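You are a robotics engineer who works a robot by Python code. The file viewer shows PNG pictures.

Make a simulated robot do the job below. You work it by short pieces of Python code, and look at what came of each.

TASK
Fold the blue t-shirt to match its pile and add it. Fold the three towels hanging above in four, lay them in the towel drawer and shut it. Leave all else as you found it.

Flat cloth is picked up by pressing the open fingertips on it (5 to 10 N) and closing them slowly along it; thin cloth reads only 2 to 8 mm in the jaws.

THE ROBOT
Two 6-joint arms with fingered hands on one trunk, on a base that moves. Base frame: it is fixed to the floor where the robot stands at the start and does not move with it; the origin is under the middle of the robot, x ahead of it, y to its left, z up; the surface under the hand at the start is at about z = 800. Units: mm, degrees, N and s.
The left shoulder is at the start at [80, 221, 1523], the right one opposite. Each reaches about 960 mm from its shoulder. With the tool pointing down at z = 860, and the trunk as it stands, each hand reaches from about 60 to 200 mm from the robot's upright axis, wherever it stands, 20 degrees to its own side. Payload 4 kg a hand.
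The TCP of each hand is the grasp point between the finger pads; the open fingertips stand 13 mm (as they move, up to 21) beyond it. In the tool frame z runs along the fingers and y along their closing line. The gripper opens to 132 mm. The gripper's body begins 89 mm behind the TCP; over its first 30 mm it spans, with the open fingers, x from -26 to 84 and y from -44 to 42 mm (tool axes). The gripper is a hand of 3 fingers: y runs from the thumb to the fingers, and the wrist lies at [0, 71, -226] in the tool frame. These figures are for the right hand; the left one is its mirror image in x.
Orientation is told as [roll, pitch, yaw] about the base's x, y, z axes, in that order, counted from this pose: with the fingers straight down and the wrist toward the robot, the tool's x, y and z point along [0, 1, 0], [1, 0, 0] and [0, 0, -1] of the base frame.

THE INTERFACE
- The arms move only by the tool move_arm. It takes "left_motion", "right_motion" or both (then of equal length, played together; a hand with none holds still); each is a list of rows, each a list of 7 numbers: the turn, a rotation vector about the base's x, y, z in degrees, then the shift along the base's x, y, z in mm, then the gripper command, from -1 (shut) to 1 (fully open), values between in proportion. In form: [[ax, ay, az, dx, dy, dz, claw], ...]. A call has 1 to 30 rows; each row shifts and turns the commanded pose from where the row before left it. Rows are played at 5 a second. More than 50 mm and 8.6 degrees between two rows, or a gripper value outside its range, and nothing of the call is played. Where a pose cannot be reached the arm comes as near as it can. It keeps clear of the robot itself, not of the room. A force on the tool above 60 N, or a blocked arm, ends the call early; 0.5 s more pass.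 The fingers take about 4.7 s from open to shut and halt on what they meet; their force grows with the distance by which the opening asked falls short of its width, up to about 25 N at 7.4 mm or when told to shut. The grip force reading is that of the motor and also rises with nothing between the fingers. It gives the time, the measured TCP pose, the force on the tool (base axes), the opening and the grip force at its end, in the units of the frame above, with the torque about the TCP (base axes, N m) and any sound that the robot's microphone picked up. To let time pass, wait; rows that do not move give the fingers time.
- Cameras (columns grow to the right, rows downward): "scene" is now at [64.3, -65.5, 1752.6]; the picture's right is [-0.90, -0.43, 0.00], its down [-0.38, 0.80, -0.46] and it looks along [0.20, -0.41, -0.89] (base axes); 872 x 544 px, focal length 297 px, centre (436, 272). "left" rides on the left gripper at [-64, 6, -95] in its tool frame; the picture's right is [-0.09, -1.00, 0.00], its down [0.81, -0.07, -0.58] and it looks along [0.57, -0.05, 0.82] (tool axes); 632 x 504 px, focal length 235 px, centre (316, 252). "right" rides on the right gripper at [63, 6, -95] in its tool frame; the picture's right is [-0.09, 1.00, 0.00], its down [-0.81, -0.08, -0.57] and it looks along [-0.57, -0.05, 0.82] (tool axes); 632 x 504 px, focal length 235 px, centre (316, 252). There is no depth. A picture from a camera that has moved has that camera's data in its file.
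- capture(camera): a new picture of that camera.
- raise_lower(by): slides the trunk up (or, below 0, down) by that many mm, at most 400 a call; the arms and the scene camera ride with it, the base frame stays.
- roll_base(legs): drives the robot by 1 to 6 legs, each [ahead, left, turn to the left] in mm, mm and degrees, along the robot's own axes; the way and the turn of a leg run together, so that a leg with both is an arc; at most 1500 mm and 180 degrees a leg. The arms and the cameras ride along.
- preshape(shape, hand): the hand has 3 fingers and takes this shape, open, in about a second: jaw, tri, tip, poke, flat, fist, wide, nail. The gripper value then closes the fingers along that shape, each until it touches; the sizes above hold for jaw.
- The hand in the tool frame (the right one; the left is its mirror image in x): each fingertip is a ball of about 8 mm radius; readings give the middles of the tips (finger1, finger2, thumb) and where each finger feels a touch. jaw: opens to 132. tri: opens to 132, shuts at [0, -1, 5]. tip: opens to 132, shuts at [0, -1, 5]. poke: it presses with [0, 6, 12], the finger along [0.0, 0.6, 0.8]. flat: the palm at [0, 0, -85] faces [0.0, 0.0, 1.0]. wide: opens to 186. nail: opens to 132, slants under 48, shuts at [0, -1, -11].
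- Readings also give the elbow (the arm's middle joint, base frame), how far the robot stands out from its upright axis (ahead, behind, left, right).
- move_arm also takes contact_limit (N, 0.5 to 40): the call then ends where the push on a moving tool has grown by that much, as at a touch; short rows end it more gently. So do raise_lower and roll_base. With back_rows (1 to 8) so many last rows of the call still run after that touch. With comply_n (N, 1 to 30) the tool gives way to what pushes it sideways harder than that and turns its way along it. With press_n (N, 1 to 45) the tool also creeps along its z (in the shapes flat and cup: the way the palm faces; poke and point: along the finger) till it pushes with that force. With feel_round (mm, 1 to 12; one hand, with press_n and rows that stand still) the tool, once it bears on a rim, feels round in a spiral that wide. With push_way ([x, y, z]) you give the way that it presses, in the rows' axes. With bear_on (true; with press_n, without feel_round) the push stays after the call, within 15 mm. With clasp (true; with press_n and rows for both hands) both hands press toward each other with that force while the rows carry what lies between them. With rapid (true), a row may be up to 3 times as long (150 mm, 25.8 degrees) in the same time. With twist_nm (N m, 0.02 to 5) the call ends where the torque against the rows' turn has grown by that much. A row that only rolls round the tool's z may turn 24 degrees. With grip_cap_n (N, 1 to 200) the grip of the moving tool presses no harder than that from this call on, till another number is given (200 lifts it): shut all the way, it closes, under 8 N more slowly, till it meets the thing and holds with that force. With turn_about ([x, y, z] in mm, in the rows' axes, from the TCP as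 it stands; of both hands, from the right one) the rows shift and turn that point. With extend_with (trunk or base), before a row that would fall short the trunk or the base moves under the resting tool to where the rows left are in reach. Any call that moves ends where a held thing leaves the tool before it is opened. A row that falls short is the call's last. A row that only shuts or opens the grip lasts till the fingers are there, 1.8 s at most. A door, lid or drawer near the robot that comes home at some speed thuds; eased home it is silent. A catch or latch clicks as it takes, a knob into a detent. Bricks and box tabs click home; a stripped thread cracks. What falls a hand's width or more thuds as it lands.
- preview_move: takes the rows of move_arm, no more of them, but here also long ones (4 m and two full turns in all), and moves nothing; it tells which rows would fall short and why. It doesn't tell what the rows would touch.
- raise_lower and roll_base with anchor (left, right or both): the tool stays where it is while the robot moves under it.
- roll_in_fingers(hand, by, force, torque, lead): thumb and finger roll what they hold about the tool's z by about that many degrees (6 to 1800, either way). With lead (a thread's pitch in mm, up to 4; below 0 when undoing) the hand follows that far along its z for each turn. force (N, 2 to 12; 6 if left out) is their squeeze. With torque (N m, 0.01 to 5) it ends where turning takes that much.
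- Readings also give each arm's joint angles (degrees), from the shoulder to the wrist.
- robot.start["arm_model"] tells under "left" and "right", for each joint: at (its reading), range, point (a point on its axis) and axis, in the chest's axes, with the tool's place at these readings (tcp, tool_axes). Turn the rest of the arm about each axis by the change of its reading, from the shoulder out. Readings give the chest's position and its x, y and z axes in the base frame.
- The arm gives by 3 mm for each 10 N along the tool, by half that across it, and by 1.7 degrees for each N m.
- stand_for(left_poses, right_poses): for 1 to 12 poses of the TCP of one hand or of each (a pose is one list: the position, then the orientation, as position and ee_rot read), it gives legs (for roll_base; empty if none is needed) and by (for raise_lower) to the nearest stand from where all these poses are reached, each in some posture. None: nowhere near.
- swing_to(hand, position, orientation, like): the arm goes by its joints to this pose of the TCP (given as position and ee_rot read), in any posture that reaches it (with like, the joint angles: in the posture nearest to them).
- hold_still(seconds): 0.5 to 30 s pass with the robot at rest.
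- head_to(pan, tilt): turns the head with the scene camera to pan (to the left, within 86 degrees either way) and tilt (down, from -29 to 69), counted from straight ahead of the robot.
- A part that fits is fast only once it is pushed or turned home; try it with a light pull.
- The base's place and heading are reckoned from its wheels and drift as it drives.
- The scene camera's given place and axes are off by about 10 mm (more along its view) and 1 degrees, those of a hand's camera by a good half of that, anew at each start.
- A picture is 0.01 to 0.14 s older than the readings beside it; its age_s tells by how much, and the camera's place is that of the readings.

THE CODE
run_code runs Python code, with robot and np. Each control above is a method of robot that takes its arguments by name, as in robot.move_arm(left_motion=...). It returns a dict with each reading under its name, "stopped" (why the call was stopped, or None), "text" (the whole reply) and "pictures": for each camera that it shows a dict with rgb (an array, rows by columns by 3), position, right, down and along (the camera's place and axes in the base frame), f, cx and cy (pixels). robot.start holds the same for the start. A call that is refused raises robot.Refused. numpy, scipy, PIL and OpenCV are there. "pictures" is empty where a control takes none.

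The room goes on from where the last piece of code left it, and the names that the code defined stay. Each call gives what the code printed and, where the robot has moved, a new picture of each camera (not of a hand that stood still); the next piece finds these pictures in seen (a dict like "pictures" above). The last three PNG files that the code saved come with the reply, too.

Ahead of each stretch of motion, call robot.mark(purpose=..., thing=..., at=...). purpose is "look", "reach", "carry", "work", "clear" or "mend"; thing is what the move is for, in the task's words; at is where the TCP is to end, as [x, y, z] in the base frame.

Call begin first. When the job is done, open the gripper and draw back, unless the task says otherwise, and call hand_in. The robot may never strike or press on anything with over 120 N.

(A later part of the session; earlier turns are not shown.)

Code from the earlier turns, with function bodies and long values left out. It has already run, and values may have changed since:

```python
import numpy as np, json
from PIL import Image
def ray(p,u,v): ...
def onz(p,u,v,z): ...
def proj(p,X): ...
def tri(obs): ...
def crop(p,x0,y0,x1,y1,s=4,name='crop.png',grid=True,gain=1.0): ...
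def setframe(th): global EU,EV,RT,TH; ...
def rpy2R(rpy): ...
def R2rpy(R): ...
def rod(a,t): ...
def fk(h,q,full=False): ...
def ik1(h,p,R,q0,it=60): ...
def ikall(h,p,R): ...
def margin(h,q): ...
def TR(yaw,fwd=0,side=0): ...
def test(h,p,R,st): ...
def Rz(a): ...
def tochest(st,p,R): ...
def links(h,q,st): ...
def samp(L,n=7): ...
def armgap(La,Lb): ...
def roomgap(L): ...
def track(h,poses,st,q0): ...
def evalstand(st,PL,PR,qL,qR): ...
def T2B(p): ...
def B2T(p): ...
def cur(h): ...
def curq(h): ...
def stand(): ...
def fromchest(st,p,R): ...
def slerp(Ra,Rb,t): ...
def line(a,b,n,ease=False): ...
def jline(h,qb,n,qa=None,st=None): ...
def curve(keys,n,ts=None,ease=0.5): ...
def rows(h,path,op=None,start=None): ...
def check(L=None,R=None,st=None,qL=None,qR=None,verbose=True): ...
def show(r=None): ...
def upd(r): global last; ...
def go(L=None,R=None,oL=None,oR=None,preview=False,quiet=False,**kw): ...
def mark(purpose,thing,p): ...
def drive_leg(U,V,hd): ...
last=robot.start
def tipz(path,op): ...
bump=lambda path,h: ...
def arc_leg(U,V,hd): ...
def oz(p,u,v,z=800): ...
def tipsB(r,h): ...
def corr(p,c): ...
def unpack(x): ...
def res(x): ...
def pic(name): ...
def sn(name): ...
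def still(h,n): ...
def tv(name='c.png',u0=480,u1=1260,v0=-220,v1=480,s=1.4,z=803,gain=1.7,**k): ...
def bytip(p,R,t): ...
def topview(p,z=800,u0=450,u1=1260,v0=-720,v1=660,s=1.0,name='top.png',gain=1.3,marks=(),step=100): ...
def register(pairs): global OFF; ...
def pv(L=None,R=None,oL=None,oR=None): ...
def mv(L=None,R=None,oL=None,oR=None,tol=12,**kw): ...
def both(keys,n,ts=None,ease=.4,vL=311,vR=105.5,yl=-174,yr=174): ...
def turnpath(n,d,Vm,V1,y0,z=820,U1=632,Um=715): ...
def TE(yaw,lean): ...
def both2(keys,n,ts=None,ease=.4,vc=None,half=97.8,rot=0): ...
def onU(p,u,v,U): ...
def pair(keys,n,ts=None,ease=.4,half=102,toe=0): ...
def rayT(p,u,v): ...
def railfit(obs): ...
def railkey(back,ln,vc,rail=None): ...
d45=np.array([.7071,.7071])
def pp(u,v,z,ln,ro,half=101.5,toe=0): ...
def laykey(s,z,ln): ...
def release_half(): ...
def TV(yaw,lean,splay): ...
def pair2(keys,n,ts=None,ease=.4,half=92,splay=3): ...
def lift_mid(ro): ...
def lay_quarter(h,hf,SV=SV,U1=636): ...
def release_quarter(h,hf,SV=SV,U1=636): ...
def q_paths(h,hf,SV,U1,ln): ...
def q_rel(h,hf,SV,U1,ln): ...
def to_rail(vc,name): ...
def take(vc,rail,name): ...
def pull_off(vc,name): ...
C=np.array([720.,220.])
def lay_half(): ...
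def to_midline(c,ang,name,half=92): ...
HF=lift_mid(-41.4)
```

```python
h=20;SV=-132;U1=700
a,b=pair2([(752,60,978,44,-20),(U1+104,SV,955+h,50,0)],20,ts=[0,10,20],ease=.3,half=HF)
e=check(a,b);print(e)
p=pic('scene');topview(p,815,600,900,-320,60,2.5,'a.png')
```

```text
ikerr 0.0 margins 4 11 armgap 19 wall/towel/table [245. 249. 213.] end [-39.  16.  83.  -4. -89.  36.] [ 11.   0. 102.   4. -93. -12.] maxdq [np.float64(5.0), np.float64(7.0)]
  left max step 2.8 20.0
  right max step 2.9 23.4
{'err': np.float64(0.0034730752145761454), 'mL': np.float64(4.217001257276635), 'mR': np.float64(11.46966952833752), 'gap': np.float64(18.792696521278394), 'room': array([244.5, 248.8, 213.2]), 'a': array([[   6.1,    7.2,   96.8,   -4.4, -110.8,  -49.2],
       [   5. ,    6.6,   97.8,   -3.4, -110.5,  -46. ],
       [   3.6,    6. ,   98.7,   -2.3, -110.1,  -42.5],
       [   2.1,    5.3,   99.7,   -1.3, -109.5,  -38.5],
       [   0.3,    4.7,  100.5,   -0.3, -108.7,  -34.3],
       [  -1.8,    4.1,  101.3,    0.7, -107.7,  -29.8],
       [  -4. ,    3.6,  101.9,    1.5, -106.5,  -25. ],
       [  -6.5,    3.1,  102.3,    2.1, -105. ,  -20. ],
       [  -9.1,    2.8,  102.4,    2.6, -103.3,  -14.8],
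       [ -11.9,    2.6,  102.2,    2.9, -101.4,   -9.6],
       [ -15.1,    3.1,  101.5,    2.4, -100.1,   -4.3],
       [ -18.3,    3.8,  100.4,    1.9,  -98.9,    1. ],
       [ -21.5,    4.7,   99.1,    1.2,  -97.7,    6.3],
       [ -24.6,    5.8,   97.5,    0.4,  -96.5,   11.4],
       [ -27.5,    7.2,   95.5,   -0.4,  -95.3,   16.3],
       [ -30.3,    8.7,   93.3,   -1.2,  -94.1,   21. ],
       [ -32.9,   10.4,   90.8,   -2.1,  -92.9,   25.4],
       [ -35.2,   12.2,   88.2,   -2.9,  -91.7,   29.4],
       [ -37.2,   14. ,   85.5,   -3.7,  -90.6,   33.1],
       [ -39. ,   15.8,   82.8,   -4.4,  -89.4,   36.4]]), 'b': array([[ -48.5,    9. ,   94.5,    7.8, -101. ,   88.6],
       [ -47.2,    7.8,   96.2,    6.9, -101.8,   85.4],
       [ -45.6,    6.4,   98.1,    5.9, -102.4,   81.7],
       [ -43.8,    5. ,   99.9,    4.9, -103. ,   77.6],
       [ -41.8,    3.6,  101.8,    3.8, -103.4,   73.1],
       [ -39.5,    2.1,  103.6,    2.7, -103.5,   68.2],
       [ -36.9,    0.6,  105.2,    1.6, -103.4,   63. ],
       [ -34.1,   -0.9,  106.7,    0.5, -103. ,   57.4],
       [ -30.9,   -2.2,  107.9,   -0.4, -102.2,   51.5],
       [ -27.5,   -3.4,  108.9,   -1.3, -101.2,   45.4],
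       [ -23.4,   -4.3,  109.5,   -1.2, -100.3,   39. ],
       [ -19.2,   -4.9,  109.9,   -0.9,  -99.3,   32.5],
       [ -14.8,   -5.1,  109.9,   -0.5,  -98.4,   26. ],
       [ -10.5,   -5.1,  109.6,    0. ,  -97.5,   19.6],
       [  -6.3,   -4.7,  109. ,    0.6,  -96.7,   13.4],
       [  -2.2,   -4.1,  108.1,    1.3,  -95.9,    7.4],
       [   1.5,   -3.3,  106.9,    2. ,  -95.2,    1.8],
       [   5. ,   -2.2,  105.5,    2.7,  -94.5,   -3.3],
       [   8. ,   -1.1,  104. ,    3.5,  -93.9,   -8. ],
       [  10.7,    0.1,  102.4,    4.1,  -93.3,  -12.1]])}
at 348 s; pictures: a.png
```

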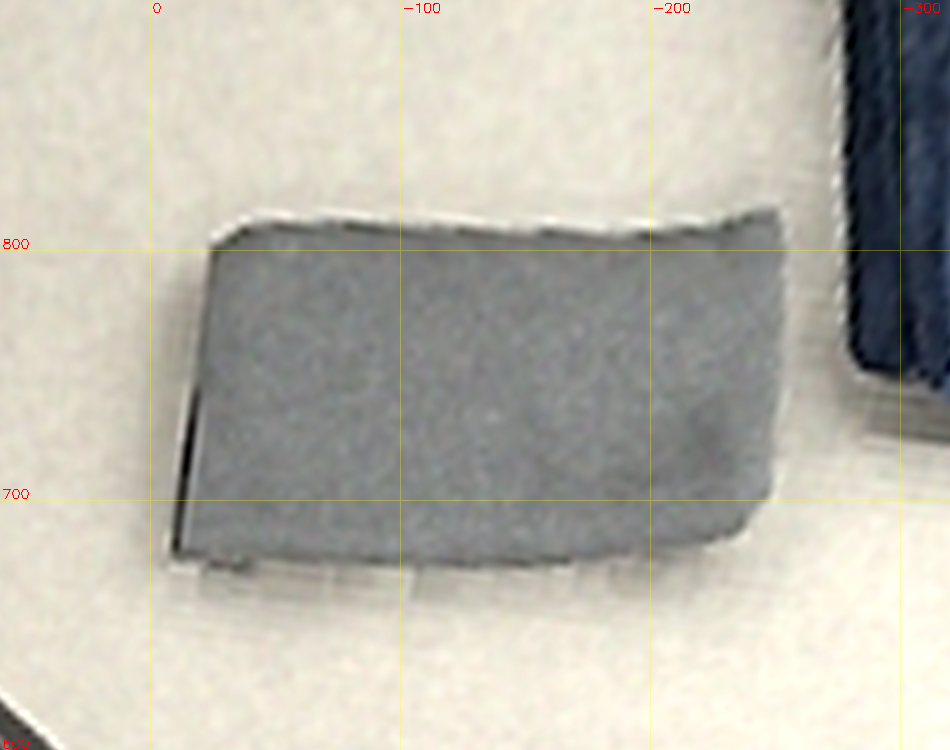

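```python
mark('carry','orange towel',(U1,SV,831+h))
mv(a,b,quiet=True)
Image.fromarray(np.hstack([pic('left')['rgb'],pic('right')['rgb']])).save('b.png')
a,b=q_paths(h,HF,SV,U1,48)
e=check(a,b);assert e['err']<1
mv(a,b)
```

```text
ikerr 0.2 margins 26 22 armgap 19 wall/towel/table [284. 249.  93.] end [-47.   6.  76.  -4. -75.  46.] [ 14. -13.  96.   4. -75. -16.] maxdq [np.float64(1.0), np.float64(1.0)]
  left max step 0.4 14.1
  right max step 0.4 14.1
t 357.2 stopped: None stand [ 224.   50.    0. 1510.]
  left [700.3 -39.8 851.8] rpy [ -3.3 -48.1   0.1] F [ 3.1 -2.4  2.2] open 3.9 grip 24.9 q [-47.   6.  76.  -4. -75.  46.]
  right [ 700.2 -224.4  852.3] rpy [  2.7 -48.2   0.2] F [ 2.8 -1.   3.5] open 7.5 grip 25.2 q [ 14. -14.  96.   4. -75. -16.]
  > left joints allow a turn about the tool's z of: [240.0, -100.0]
  > right joints allow a turn about the tool's z of: [190.0, -140.0]
at 357 s; pictures: scene, right, left, b.png
```

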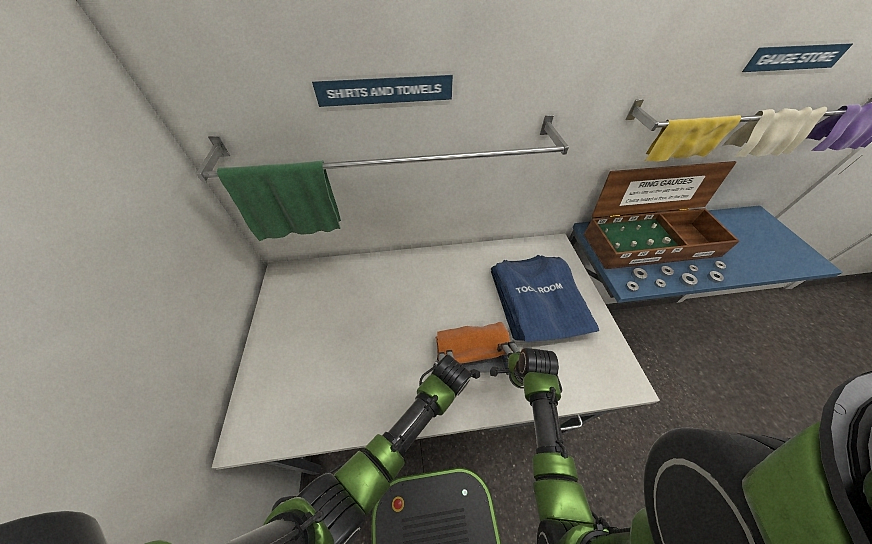

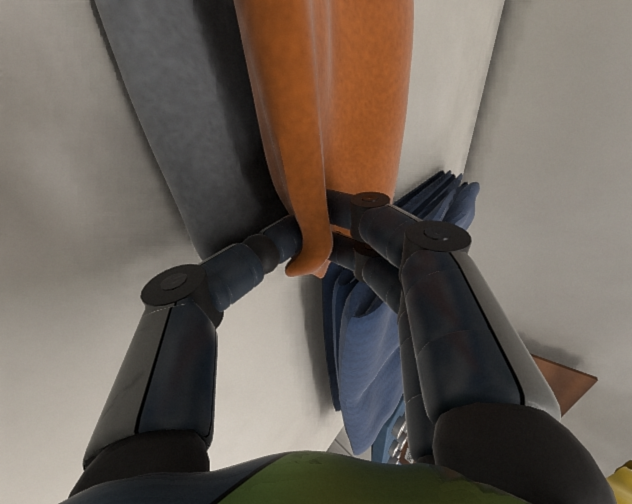

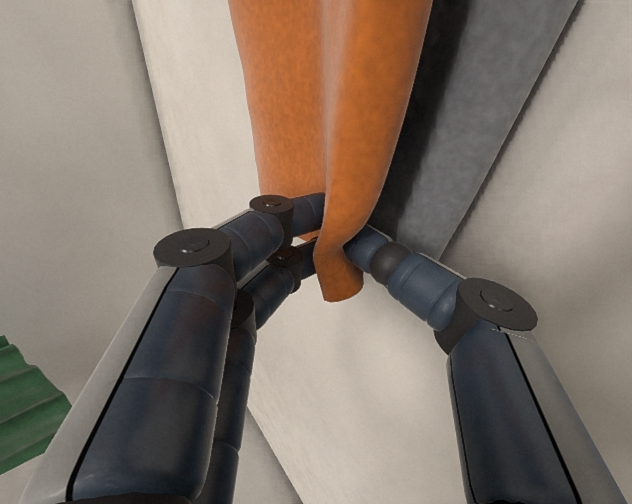

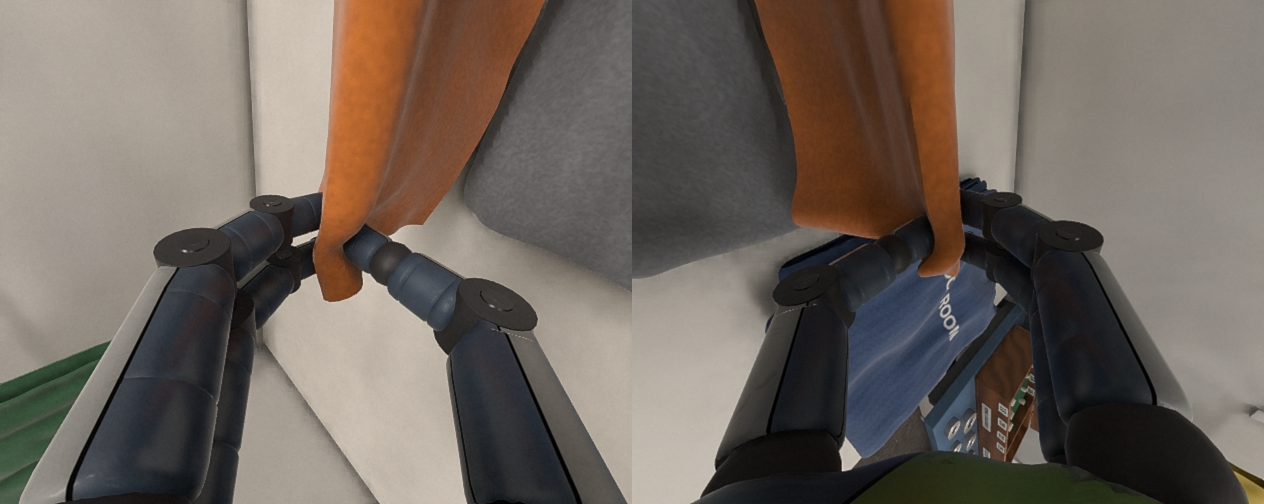

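```python
p=pic('scene');topview(p,835,600,900,-320,60,2.5,'a.png')
crop(p,410,300,560,400,6,'b.png')
```

```text
at 357 s; pictures: a.png, b.png
```

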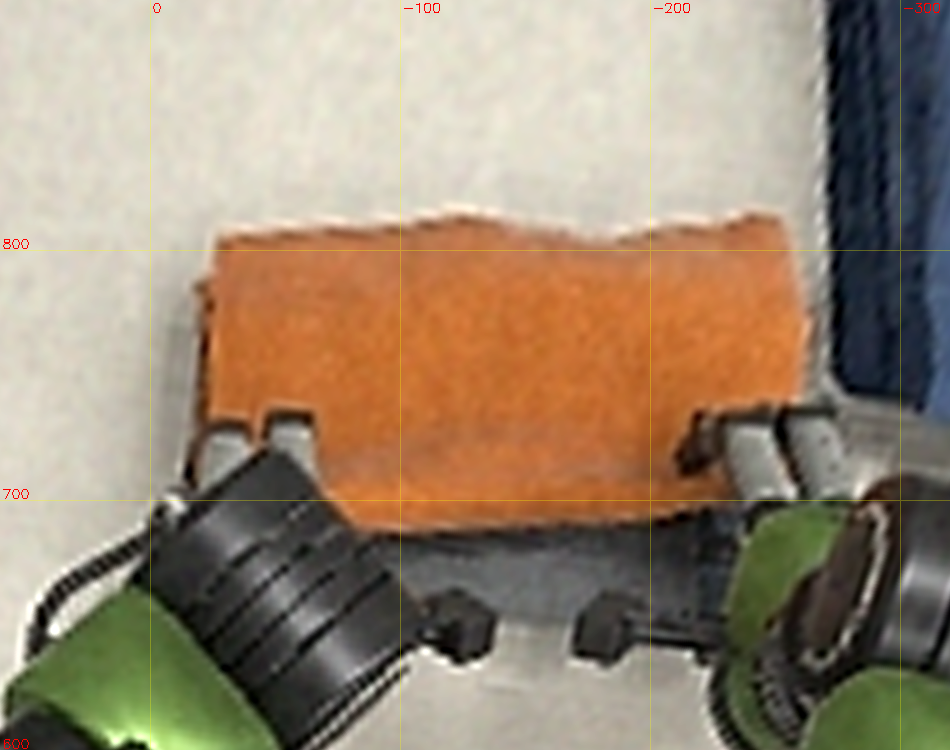

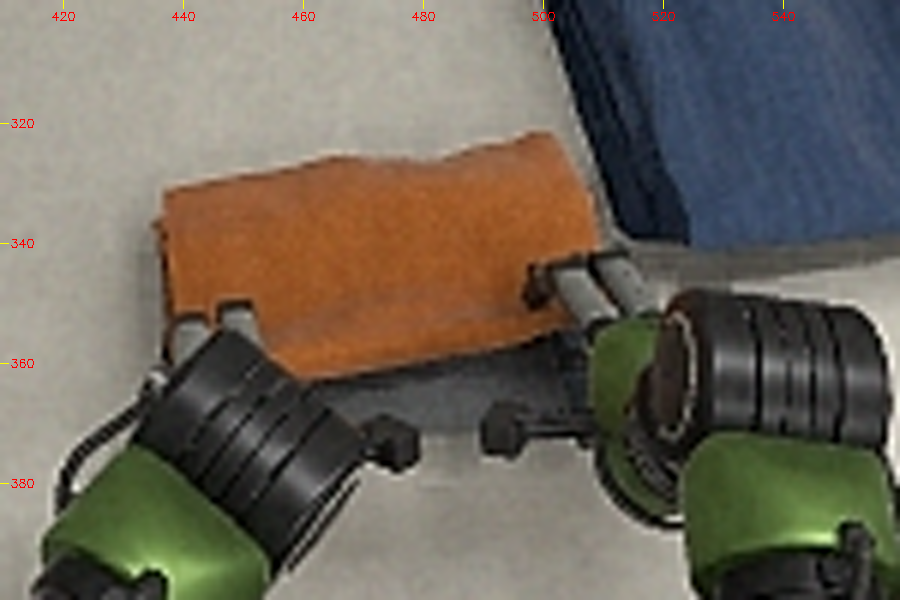

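```python
a,b=q_rel(h,HF,SV+2,U1-2,48)
e=check(a,b);assert e['err']<1
o=[20,26,32,37]+[38]*7
mark('clear','orange towel',a[-1][0]);mv(a,b,oL=o,oR=o)
p=pic('scene');topview(p,835,600,900,-320,60,2.5,'a.png')
```

```text
ikerr 0.1 margins 30 32 armgap 20 wall/towel/table [283. 396.  94.] end [-51.   0.  91.  -5. -85.  49.] [ 15. -20. 110.   4. -83. -18.] maxdq [np.float64(3.0), np.float64(3.0)]
  left max step 0.1 17.2
  right max step 0.1 17.2
t 359.8 stopped: None stand [ 223.   50.    0. 1510.]
  left [659.6 -36.1 904.1] rpy [ -2.5 -48.   -0. ] F [2.5 0.4 1.3] open 37.5 grip 0.0 q [-52.  -0.  92.  -5. -85.  50.]
  right [ 659.4 -222.6  904.1] rpy [  2.8 -48.    0.7] F [ 1.3 -3.1  2.6] open 39.6 grip 0.0 q [ 16. -21. 111.   4. -83. -18.]
  > left joints allow a turn about the tool's z of: [240.0, -90.0]
  > right joints allow a turn about the tool's z of: [130.0, -130.0]
at 360 s; pictures: scene, right, left, a.png
```

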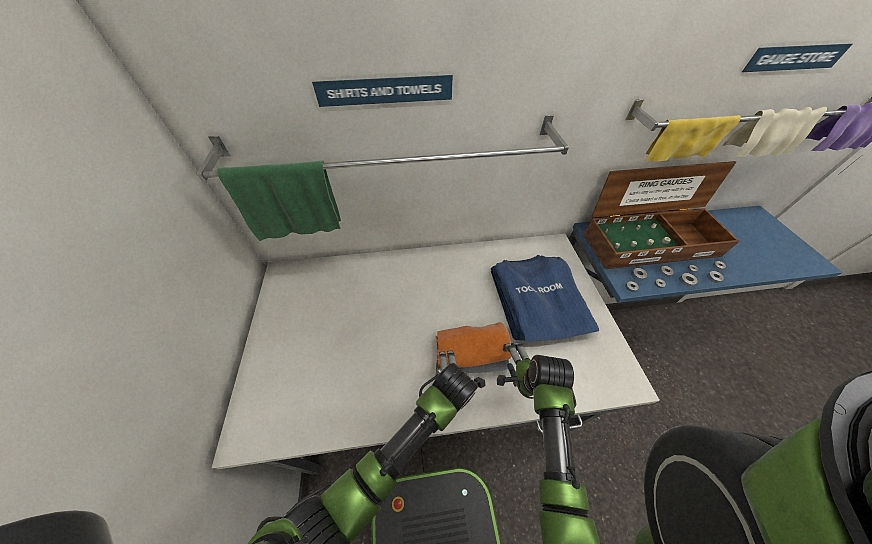

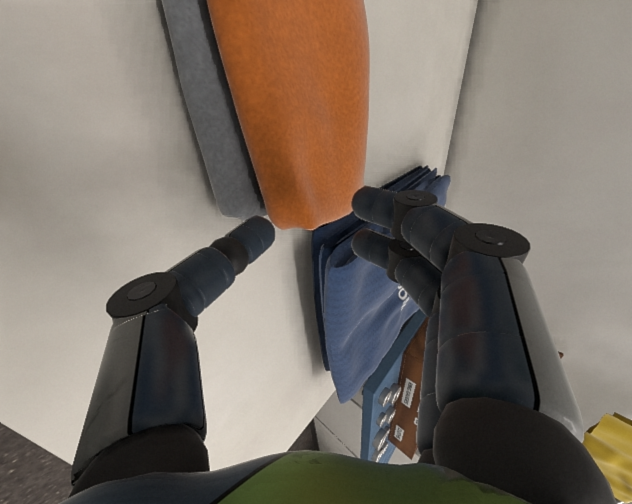

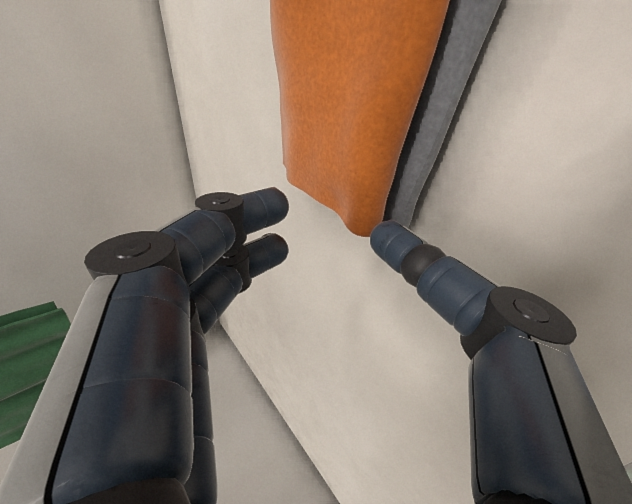

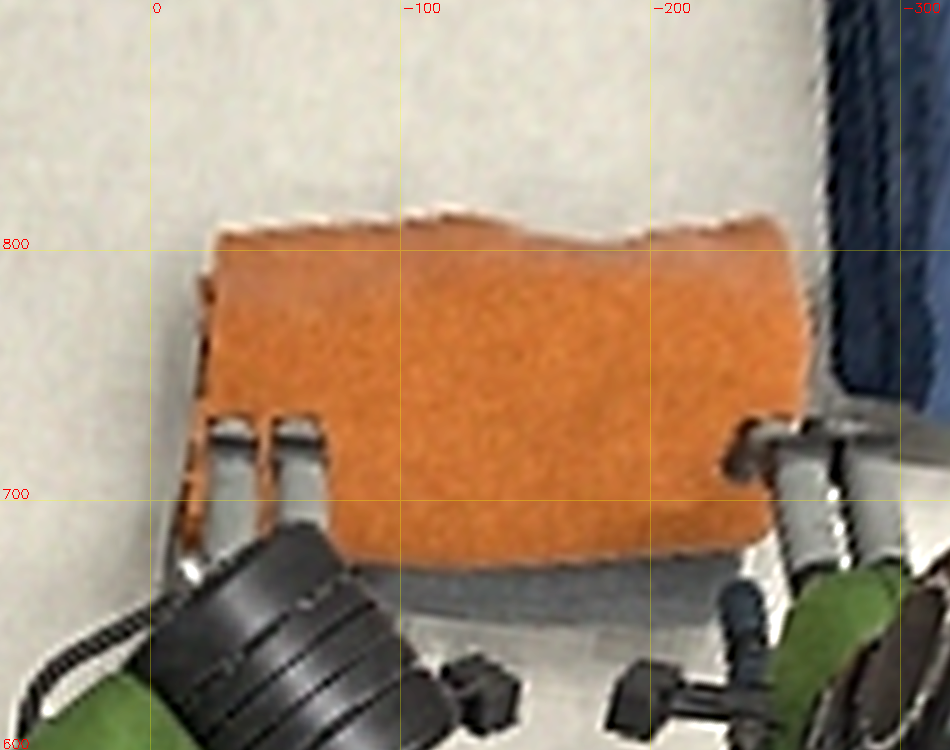

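```python
to_rail(118,'green towel')
print(last['text'])
```

```text
ikerr 0.2 margins 5 8 armgap 23 wall/towel/table [283.  33. 154.] end [  -5.   38.   94.   -1. -110.    2.] [ -18.   41.   87.   -6. -107.   13.] maxdq [np.float64(4.0), np.float64(5.0)]
  left max step 1.9 37.2
  right max step 1.9 37.4
t 367.2 stopped: None stand [ 227.   52.    0. 1583.]
  left [1004.7  221.7 1341.8] rpy [ -0.7 -62.1  -1.6] F [1.6 0.6 1.8] open 61.5 grip 0.0 q [  -5.   37.   96.   -1. -110.    2.]
  right [1005.6   14.9 1341.7] rpy [  0.4 -62.    1.5] F [ 2.1 -4.   4.1] open 61.5 grip 0.0 q [ -18.   41.   89.   -6. -108.   14.]
time_s: 367.2
left_position: [1021.6, -126.9, 1341.8]
left_ee_rot: [-0.7, -62.1, -20.7]
left_contact_force: [1.7, 0.0, 1.8]
left_moment: [0.01, 0.37, -0.13]
left_opening: 61.5
left_grip_force: 0.0
left_shape: jaw
left_fingertips: [[-12.0, 38.0, 5.0], [12.3, 37.8, 4.7], [0.1, -40.0, 4.3]]
left_joint angles: [-4.9, 37.2, 0.0, 95.5, -0.7, -110.4, 2.1]
left_elbow: [609.0, 47.0, 1308.0]
right_position: [954.9, -322.6, 1341.7]
right_ee_rot: [0.4, -62.0, -17.6]
right_contact_force: [0.7, -4.5, 4.1]
right_moment: [0.59, 0.43, 0.49]
right_opening: 61.5
right_grip_force: 0.0
right_shape: jaw
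right_fingertips: [[11.6, 39.2, 5.2], [-12.6, 39.5, 4.6], [0.0, -40.1, 3.8]]
right_joint angles: [-18.3, 40.7, 0.0, 88.9, -6.3, -108.0, 13.6]
right_elbow: [503.0, -270.0, 1324.0]
trunk travel left (down, up): [-836.0, 4.0]
robot x, y, heading: [225.0, -30.9, -19.1]
stands out: [820.0, 290.0, 300.0, 310.0]
chest position: [231.1, -33.7, 1583.3]
chest axes: [[0.9462, -0.3236, -0.0031], [0.3237, 0.9462, -0.0003], [0.0031, -0.0007, 1.0]]
head pan, tilt: [-7.9, 52.0]
at 367 s; pictures: scene, right, left
```

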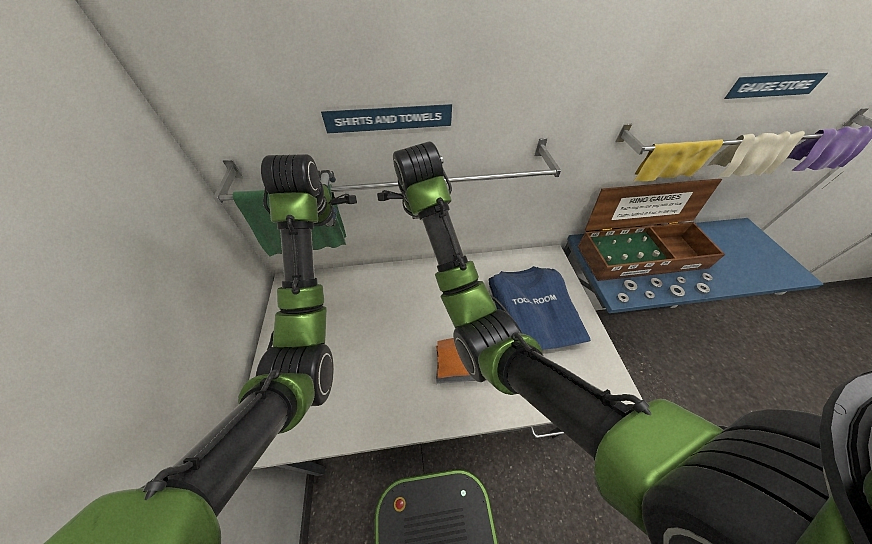

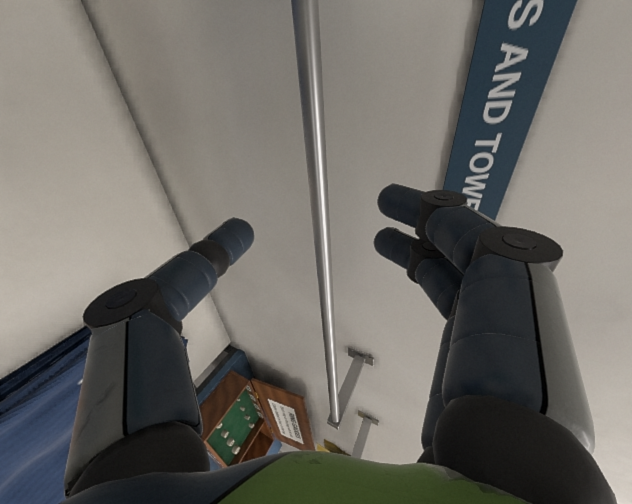

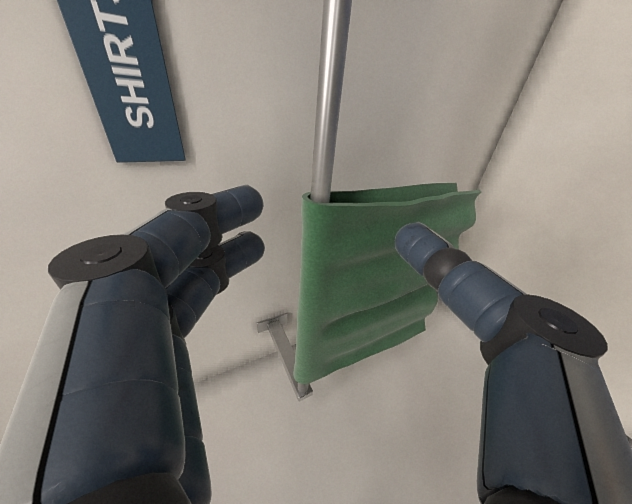

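```python
La=sn('left')
print(onU(La,318,198,1085),onU(La,303,381,1085),oz(La,333,50,1301.5),oz(La,323,180,1301.5))
rail=np.array([1085,0,1301.5])
for dv in (0,40,80,120):
    vc_=118+dv
    k=[(1005,vc_,1342,62),railkey(45,50,vc_,rail),railkey(20,43,vc_,rail),railkey(0,40,vc_,rail),railkey(27,42,vc_,rail),(1030,vc_,1342,53),(940,vc_,1350,71),(830,vc_,1325,75),(790,vc_,1260,67),(785,vc_,1190,57)]
    a,b=pair(k,60,half=101)
    print('base V',365-dv-66,end=' ');check(a,b)
```

```text
[1085.   235.4 1303. ] [1085.   511.  1299.3] [1086.4  144.5 1301.5] [1082.7  220.5 1301.5]
base V 299 ikerr 1.3 margins 0 3 armgap 26 wall/towel/table [282. -32. 370.] end [ -10.   -1.  126.   -3. -108.    8.] [ -29.    5.  118.   -9. -109.   25.] maxdq [np.float64(7.0), np.float64(12.0)]
  left max step 2.1 13.2
  right max step 2.1 13.6
base V 259 ikerr 756.3 margins 0 0 armgap 26 wall/towel/table [282. -32. 370.] end [  -3.   -1.  126.   -1. -108.    2.] [-34.   7. 116. 164. 110. 172.] maxdq [np.float64(7.0), np.float64(196.0)]
  left max step 2.2 14.7
  right max step 2.2 14.4
base V 219 ikerr 755.6 margins 0 0 armgap 26 wall/towel/table [269. -32. 370.] end [   4.   -1.  126.    1. -108.   -4.] [-39.   9. 113. 164. 110. 172.] maxdq [np.float64(9.0), np.float64(193.0)]
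  left max step 2.4 15.4
  right max step 2.4 14.5
base V 179 ikerr 756.1 margins 0 0 armgap 26 wall/towel/table [231. -32. 371.] end [  11.   -1.  125.    3. -108.  -10.] [-43.  12. 109. 164. 109. 172.] maxdq [np.float64(9.0), np.float64(192.0)]
  left max step 2.5 16.4
  right max step 2.5 14.7
at 367 s; pictures: none, as the robot has not moved
```

```python
st0=stand()
def pp(k,half=101):
    u,v,z,ln=k[:4];c=np.array([u,v,z],float);off=np.array([0,half,0.])
    return (c+off,TE(0,ln)),(c-off,TE(0,ln))
vc=366
K=[(1005,vc,1342,62),railkey(45,50,vc,rail),railkey(20,43,vc,rail),railkey(0,40,vc,rail),railkey(27,42,vc,rail),(1030,vc,1342,53),(940,vc,1350,71),(830,vc,1325,75),(790,vc,1260,67),(785,vc,1190,57)]
for Ub in (215,227,240):
  for Vb in (295,275,255):
    st=(Ub,Vb,0,1583.)
    out=[]
    qL,qR=curq('left'),curq('right')
    for k in K:
        l,r=pp(k)
        e=evalstand(st,[l],[r],qL,qR)
        out.append('%.0f/%.0f(%.0f)'%(e['mL'],e['mR'],e['err']))
    print(Ub,Vb,' '.join(out))
l,r=pp(K[3]);e=evalstand((227,275,0,1583.),[l],[r],curq('left'),curq('right'));print(e['a'],e['b'])
```

```text
215 295 6/9(0) 4/8(0) 6/14(0) 12/0(9) 4/12(0) 2/5(0) 9/10(0) 10/10(0) 9/8(0) 7/7(0)
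215 275 6/10(0) 4/10(0) 6/16(0) 12/5(18) 4/14(0) 1/6(0) 8/11(0) 11/10(0) 9/8(0) 7/7(0)
215 255 6/11(0) 4/11(0) 6/20(0) 11/0(24) 4/17(0) 1/7(0) 8/11(0) 11/10(0) 9/8(0) 7/7(0)
227 295 5/8(0) 2/6(0) 3/10(0) 8/19(0) 2/8(0) 0/3(1) 7/9(0) 10/9(0) 9/7(0) 7/6(0)
227 275 5/8(0) 2/7(0) 3/11(0) 7/10(2) 1/9(0) 0/4(2) 7/10(0) 10/10(0) 9/7(0) 7/6(0)
227 255 5/9(0) 2/8(0) 3/14(0) 7/0(9) 1/12(0) 0/5(2) 7/10(0) 10/10(0) 9/7(0) 7/7(0)
240 295 3/6(0) 0/4(0) 1/6(0) 4/12(0) 0/4(6) 0/2(11) 6/8(0) 9/9(0) 9/7(0) 7/6(0)
240 275 3/7(0) 0/5(1) 1/8(0) 4/14(0) 0/6(7) 0/2(12) 6/8(0) 10/9(0) 9/7(0) 7/6(0)
240 255 3/7(0) 0/6(2) 0/9(0) 4/18(0) 0/8(8) 0/3(12) 6/9(0) 10/9(0) 9/7(0) 7/6(0)
[[  -2.5   63.9   43.6   -0.1 -107.5    2.5]] [[-16.9  78.9  12.4   0.1 -90.8  16.8]]
at 367 s; pictures: none, as the robot has not moved
```

```python
mark('reach','green towel',(1085,366,1301))
upd(robot.roll_base(legs=[arc_leg(226,289,0)]));show()
La=pic('left');Ra=pic('right')
Image.fromarray(np.hstack([La['rgb'],Ra['rgb']])).save('b.png')
```

```text
t 369.7 stopped: None stand [ 234.  294.    0. 1583.]
  left [1011.7  465.  1342. ] rpy [ -0.9 -62.1  -1.3] F [ 2.2 -0.4  2.1] open 61.5 grip 0.1 q [  -5.   37.   96.   -1. -110.    2.]
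  right [1012.8  258.6 1342.7] rpy [  0.2 -62.1   1.8] F [ 1.6 -4.4  4.4] open 61.5 grip 0.1 q [ -18.   41.   89.   -6. -108.   14.]
at 370 s; pictures: scene, right, left, b.png
```

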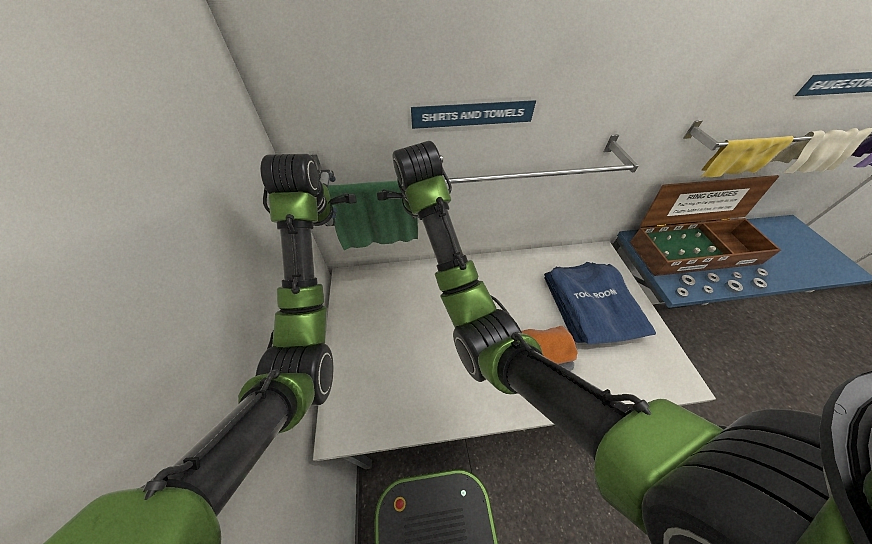

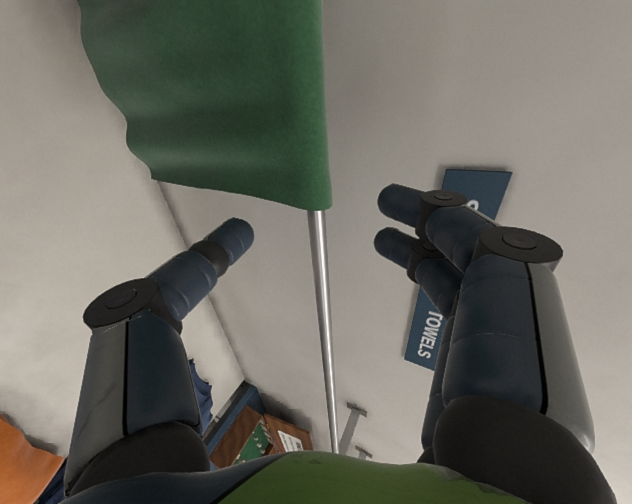

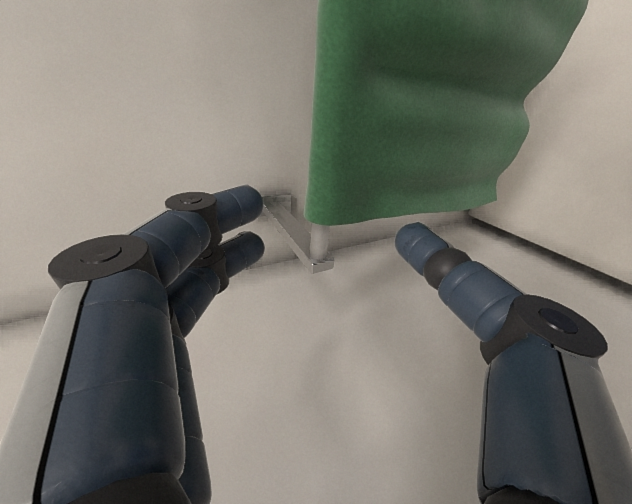

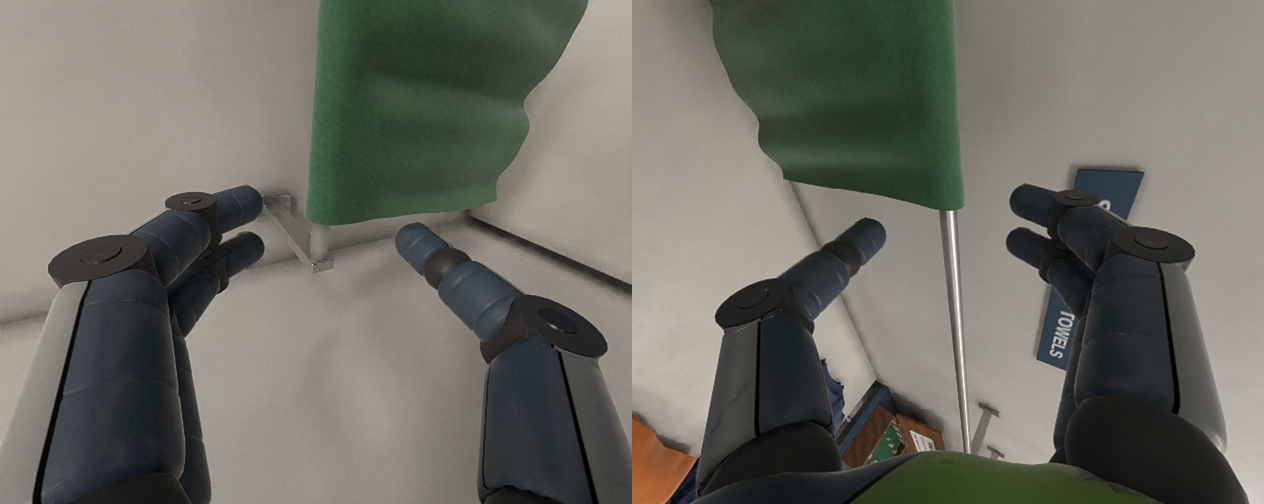

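```python
print(oz(La,319,240,1301.5),oz(Ra,318,230,1301.5),oz(Ra,322,300,1301.5))
print(onU(La,320,224,1078),onU(Ra,318,210,1078))
print(stand())
vc=364
for ln0 in (40,43):
  for k in [railkey(45,52,vc,rail),railkey(20,ln0+4,vc,rail),railkey(0,ln0,vc,rail),railkey(27,ln0+3,vc,rail),(1030,vc,1342,56),(940,vc,1350,71)]:
    l,r=pp(k);e=evalstand(stand(),[l],[r],curq('left'),curq('right'));print('%.0f/%.0f(%.0f)'%(e['mL'],e['mR'],e['err']),end=' ')
  print()
```

```text
[1086.3  514.9 1301.5] [1088.8  215.5 1301.5] [1085.8  131.2 1301.5]
[1078.   494.6 1307.3] [1078.   240.2 1309.1]
(np.float64(234.23133514113718), np.float64(294.3501030329567), np.float64(0.2421732660192513), np.float64(1582.9))
2/6(0) 3/7(0) 6/14(0) 1/6(0) 1/4(0) 7/8(0) 
2/6(0) 4/8(0) 7/13(0) 2/6(0) 1/4(0) 7/8(0)
at 370 s; pictures: none, as the robot has not moved
```

```python
def take(vc,rail,name):
    a,b=pair([railkey(45,52,vc,rail),railkey(20,44,vc,rail),railkey(0,40,vc,rail)],12,half=101)
    e=check(a,b);assert e['err']<1
    mv(a,b,oL=np.linspace(61,52,12),oR=np.linspace(61,52,12),quiet=True)
    mark('work',name,rail+[0,vc,0])
    go(still('left',7),still('right',7),oL=list(np.linspace(44,0,7)),oR=list(np.linspace(44,0,7)),grip_cap_n=10)
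    assert 17<last['left_opening']<28 and 17<last['right_opening']<28
    a,b=pair([railkey(10,41,vc,rail),railkey(27,43,vc,rail)],24,ts=[0,6,24],ease=0,half=101)
    go(a,b,oL=0,oR=0)
    print(last['left_fingertips'],last['right_fingertips'])
rail=np.array([1086.5,0,1301.5]);vc=367
take(vc,rail,'green towel')
```

```text
ikerr 0.1 margins 2 6 armgap 26 wall/towel/table [ 39. -32. 453.] end [  -4.   63.   46.   -0. -109.    4.] [ -15.   71.   29.    0. -100.   16.] maxdq [np.float64(5.0), np.float64(8.0)]
  left max step 2.2 8.1
  right max step 2.2 8.1
t 377.0 stopped: None stand [ 236.  291.    0. 1583.]
  left [1085.8  465.1 1303.4] rpy [  0.1 -40.2  -0.1] F [1.8 0.3 3.5] open 23.4 grip 9.8 q [  -4.   62.   49.   -0. -110.    4.]
  right [1088.3  264.  1301.1] rpy [  0.3 -39.9  -0.3] F [ 1.2 -2.8  2.9] open 23.7 grip 10.5 q [ -16.   70.   32.    0. -101.   16.]
  > left_mean force: [2.04, -0.28, 1.94]
  > right_mean force: [0.21, -2.96, 2.68]
  > left joints allow a turn about the tool's z of: [180.0, -170.0]
  > right joints allow a turn about the tool's z of: [160.0, -190.0]
t 383.0 stopped: None stand [ 236.  291.    0. 1583.]
  left [1067.8  468.  1320.2] rpy [  0.2 -42.9  -0.2] F [2.7 0.7 1.2] open 11.1 grip 10.0 q [  -4.   57.   62.   -0. -115.    4.]
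  right [1065.2  266.1 1321.8] rpy [ -0.4 -43.2   0.2] F [ 1.7 -2.8  2.8] open 11.1 grip 10.3 q [ -17.   61.   52.   -1. -110.   17.]
  > left joints allow a turn about the tool's z of: [180.0, -170.0]
  > right joints allow a turn about the tool's z of: [160.0, -190.0]
[[-12.7, 11.3, 4.8], [12.1, 10.0, 4.2], [-0.2, -8.6, 0.7]] [[12.2, 9.8, 3.9], [-10.9, 10.8, 4.1], [0.1, -8.9, 0.7]]
at 383 s; pictures: scene, right, left
```

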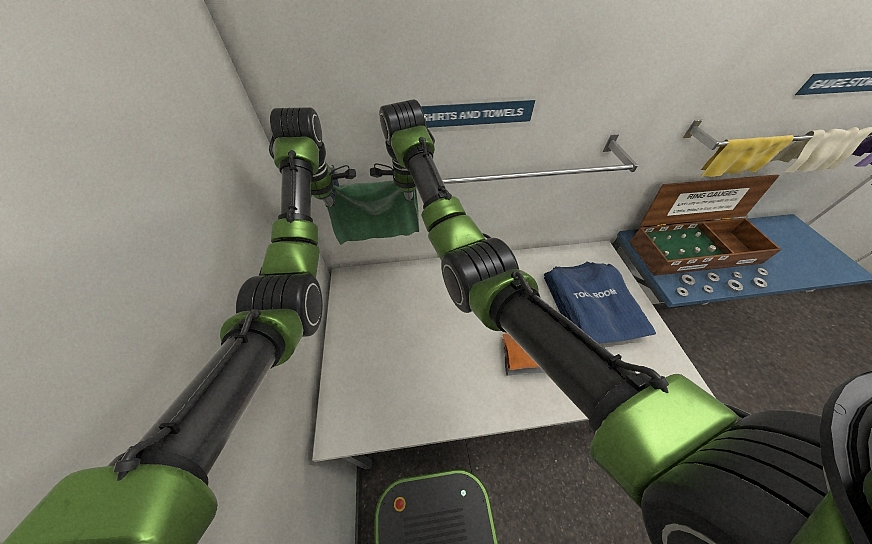

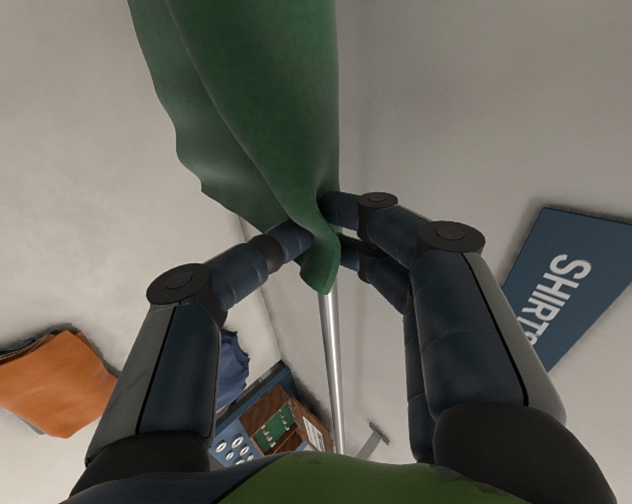

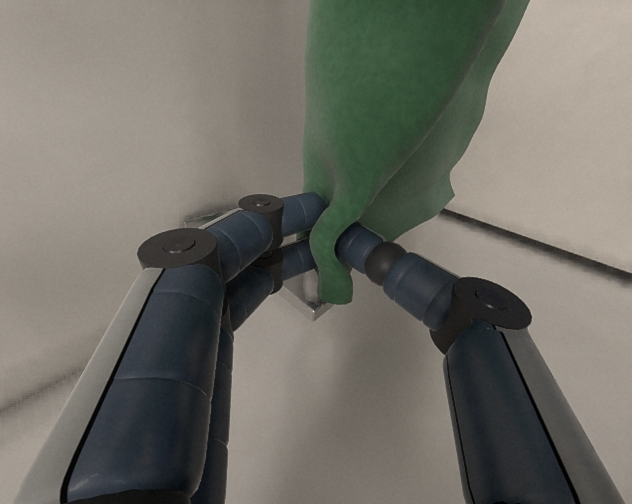

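```python
a,b=pair([(1030,vc,1342,56),(940,vc,1350,72),(835,vc,1325,76),(795,vc,1260,68),(790,vc,1190,57)],30,ts=[0,5,12,20,25,30],ease=.2,half=101.5)
e=check(a,b);assert e['err']<2.5
mark('carry','green towel',(640,140,830));mv(a,b,oL=0,oR=0,grip_cap_n=20)
```

```text
ikerr 0.2 margins 0 4 armgap 26 wall/towel/table [ 42. -24. 368.] end [  -8.   -2.  126.   -2. -108.    7.] [ -30.    5.  118.   -9. -109.   27.] maxdq [np.float64(5.0), np.float64(5.0)]
  left max step 2.5 17.8
  right max step 2.5 17.8
t 390.3 stopped: None stand [ 232.  291.    0. 1583.]
  left [ 789.4  469.  1189.9] rpy [ -0.3 -56.9   0.2] F [2.  0.6 2.6] open 9.6 grip 20.1 q [  -8.   -1.  126.   -2. -108.    6.]
  right [ 789.3  265.3 1190.1] rpy [ -0.1 -57.1   0.2] F [ 1.8 -4.1  3.5] open 7.8 grip 20.3 q [ -31.    6.  118.   -9. -109.   27.]
  > left joints allow a turn about the tool's z of: [180.0, -160.0]
  > right joints allow a turn about the tool's z of: [130.0, -200.0]
at 391 s; pictures: scene, right, left
```

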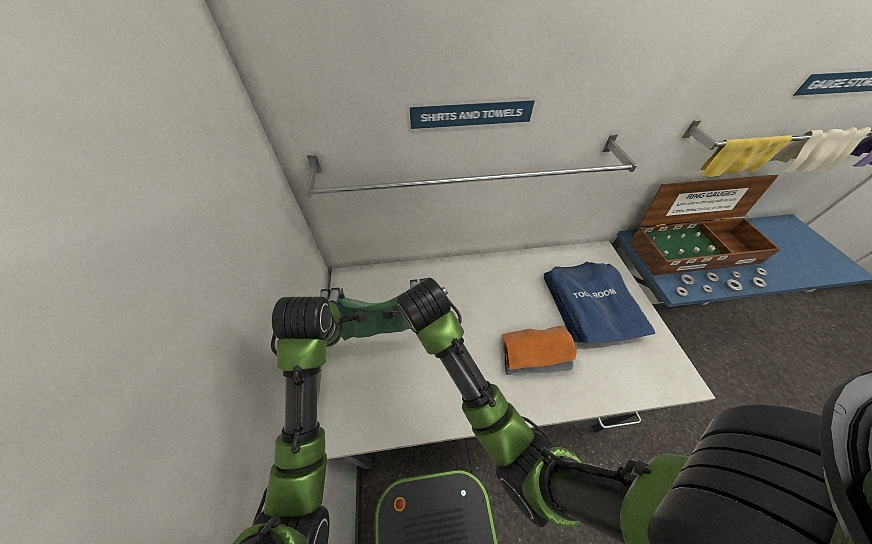

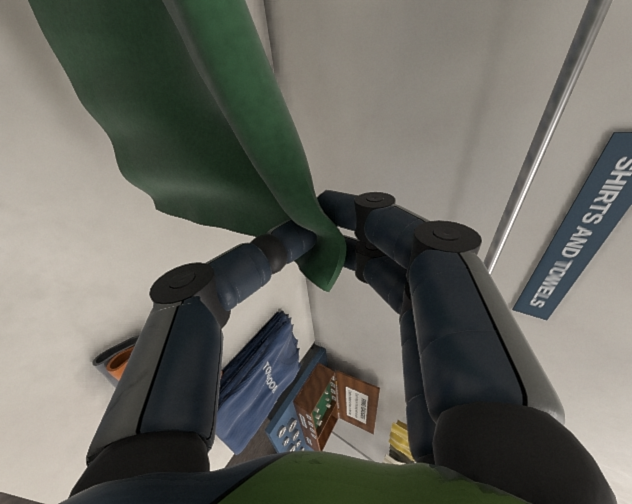

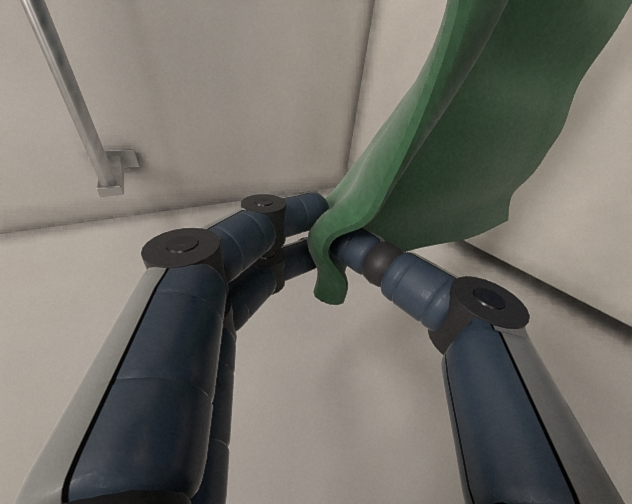

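```python
upd(robot.roll_base(legs=[arc_leg(220,52,0)]))
upd(robot.raise_lower(by=1510-stand()[3]));show()
p=pic('scene');crop(p,270,260,470,400,5,'a.png',gain=1.3)
```

```text
t 395.1 stopped: None stand [ 223.   52.   -0. 1510.]
  left [ 782.   226.1 1117.4] rpy [ -0.4 -57.   -0.1] F [2.2 0.1 2. ] open 9.6 grip 20.1 q [  -8.   -1.  126.   -2. -108.    6.]
  right [ 780.5   22.9 1117.8] rpy [ -0.1 -57.1  -0.2] F [ 1.  -3.5  3.8] open 7.8 grip 20.1 q [ -31.    6.  118.   -9. -109.   27.]
at 396 s; pictures: scene, right, left, a.png
```

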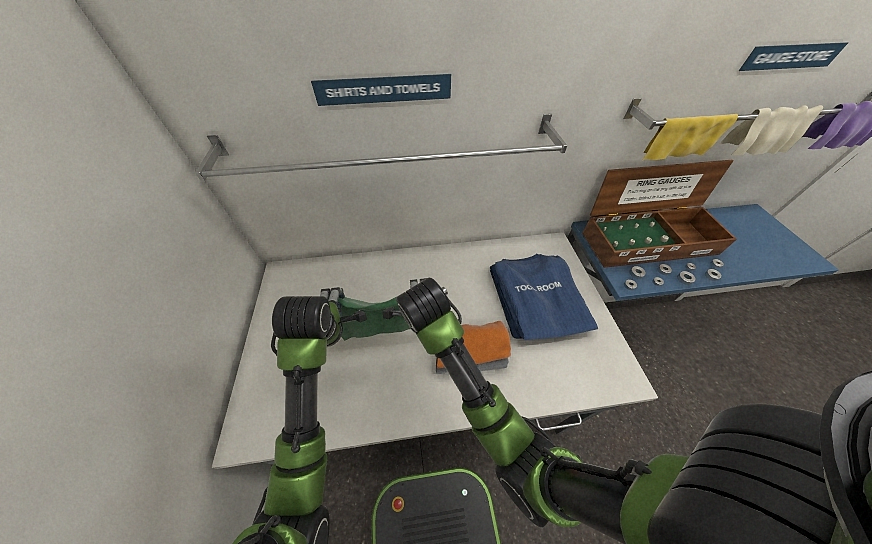

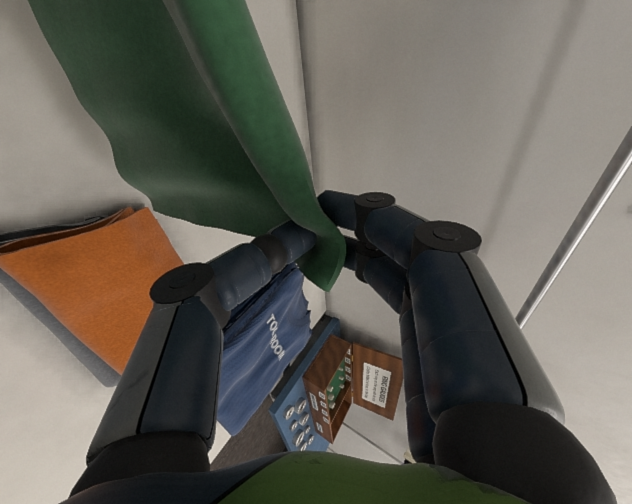

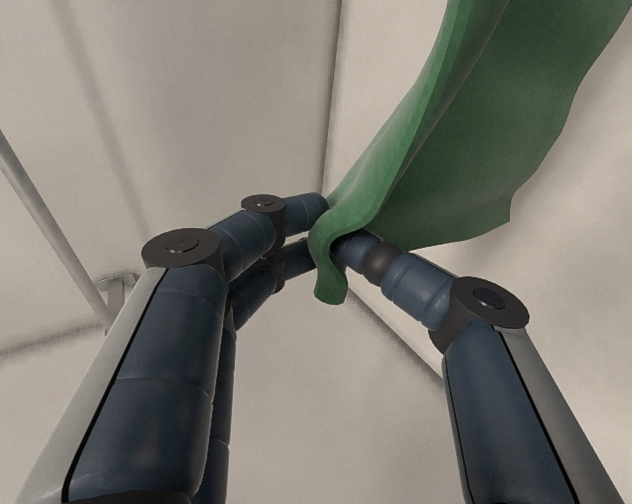

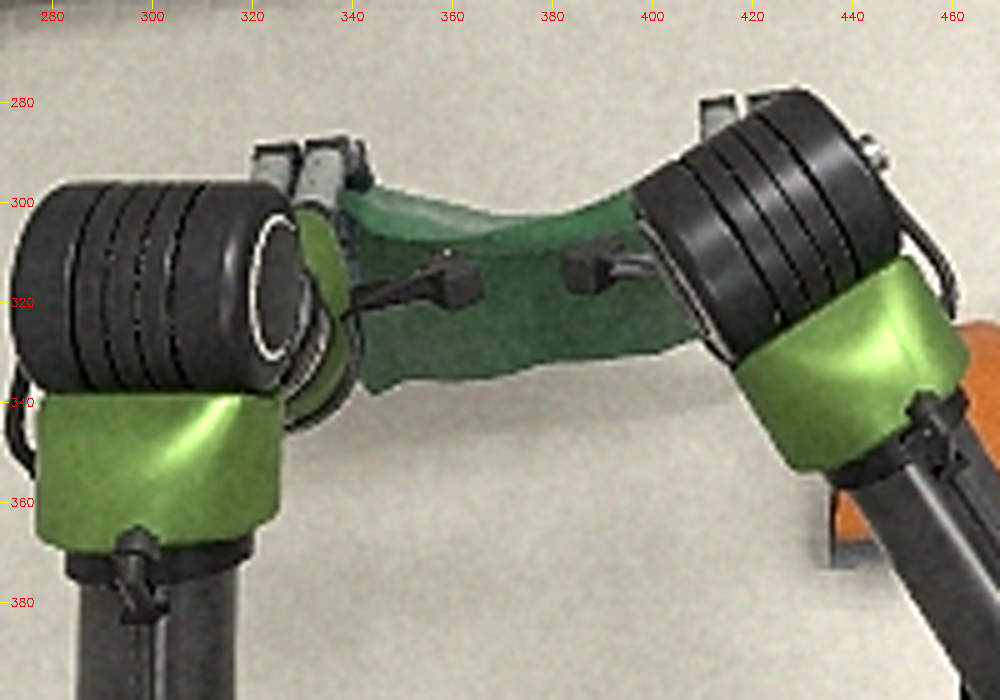

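```python
c=(cur('left')[0]+cur('right')[0])/2
mid=(c[:2]+C+135*d45)/2
HG=106
a,b=pair([(*mid,(c[2]+1075)/2+5,60,22),laykey(138,1072,58)],14,ts=[0,7,14],ease=.3,half=HG)
e=check(a,b);assert e['err']<1;mv(a,b)
```

```text
ikerr 0.2 margins 7 7 armgap 29 wall/towel/table [194. 145. 296.] end [   2.   -4.  121.  -13. -103.   39.] [-32.  32.  71.   4. -86. -13.] maxdq [np.float64(3.0), np.float64(5.0)]
  left max step 3.8 14.8
  right max step 3.8 21.0
t 399.9 stopped: None stand [ 223.   52.   -0. 1510.]
  left [ 741.8  390.8 1071.8] rpy [  0.4 -58.2  44.7] F [ 3.5 -2.3 -0.2] open 9.6 grip 19.6 q [   2.   -5.  121.  -13. -103.   39.]
  right [ 891.9  240.6 1071.6] rpy [  0.1 -58.2  45. ] F [ 2.2 -1.7  0.6] open 7.8 grip 20.1 q [-32.  31.  73.   4. -86. -13.]
  > left joints allow a turn about the tool's z of: [220.0, -110.0]
  > right joints allow a turn about the tool's z of: [190.0, -150.0]
at 400 s; pictures: scene, right, left
```

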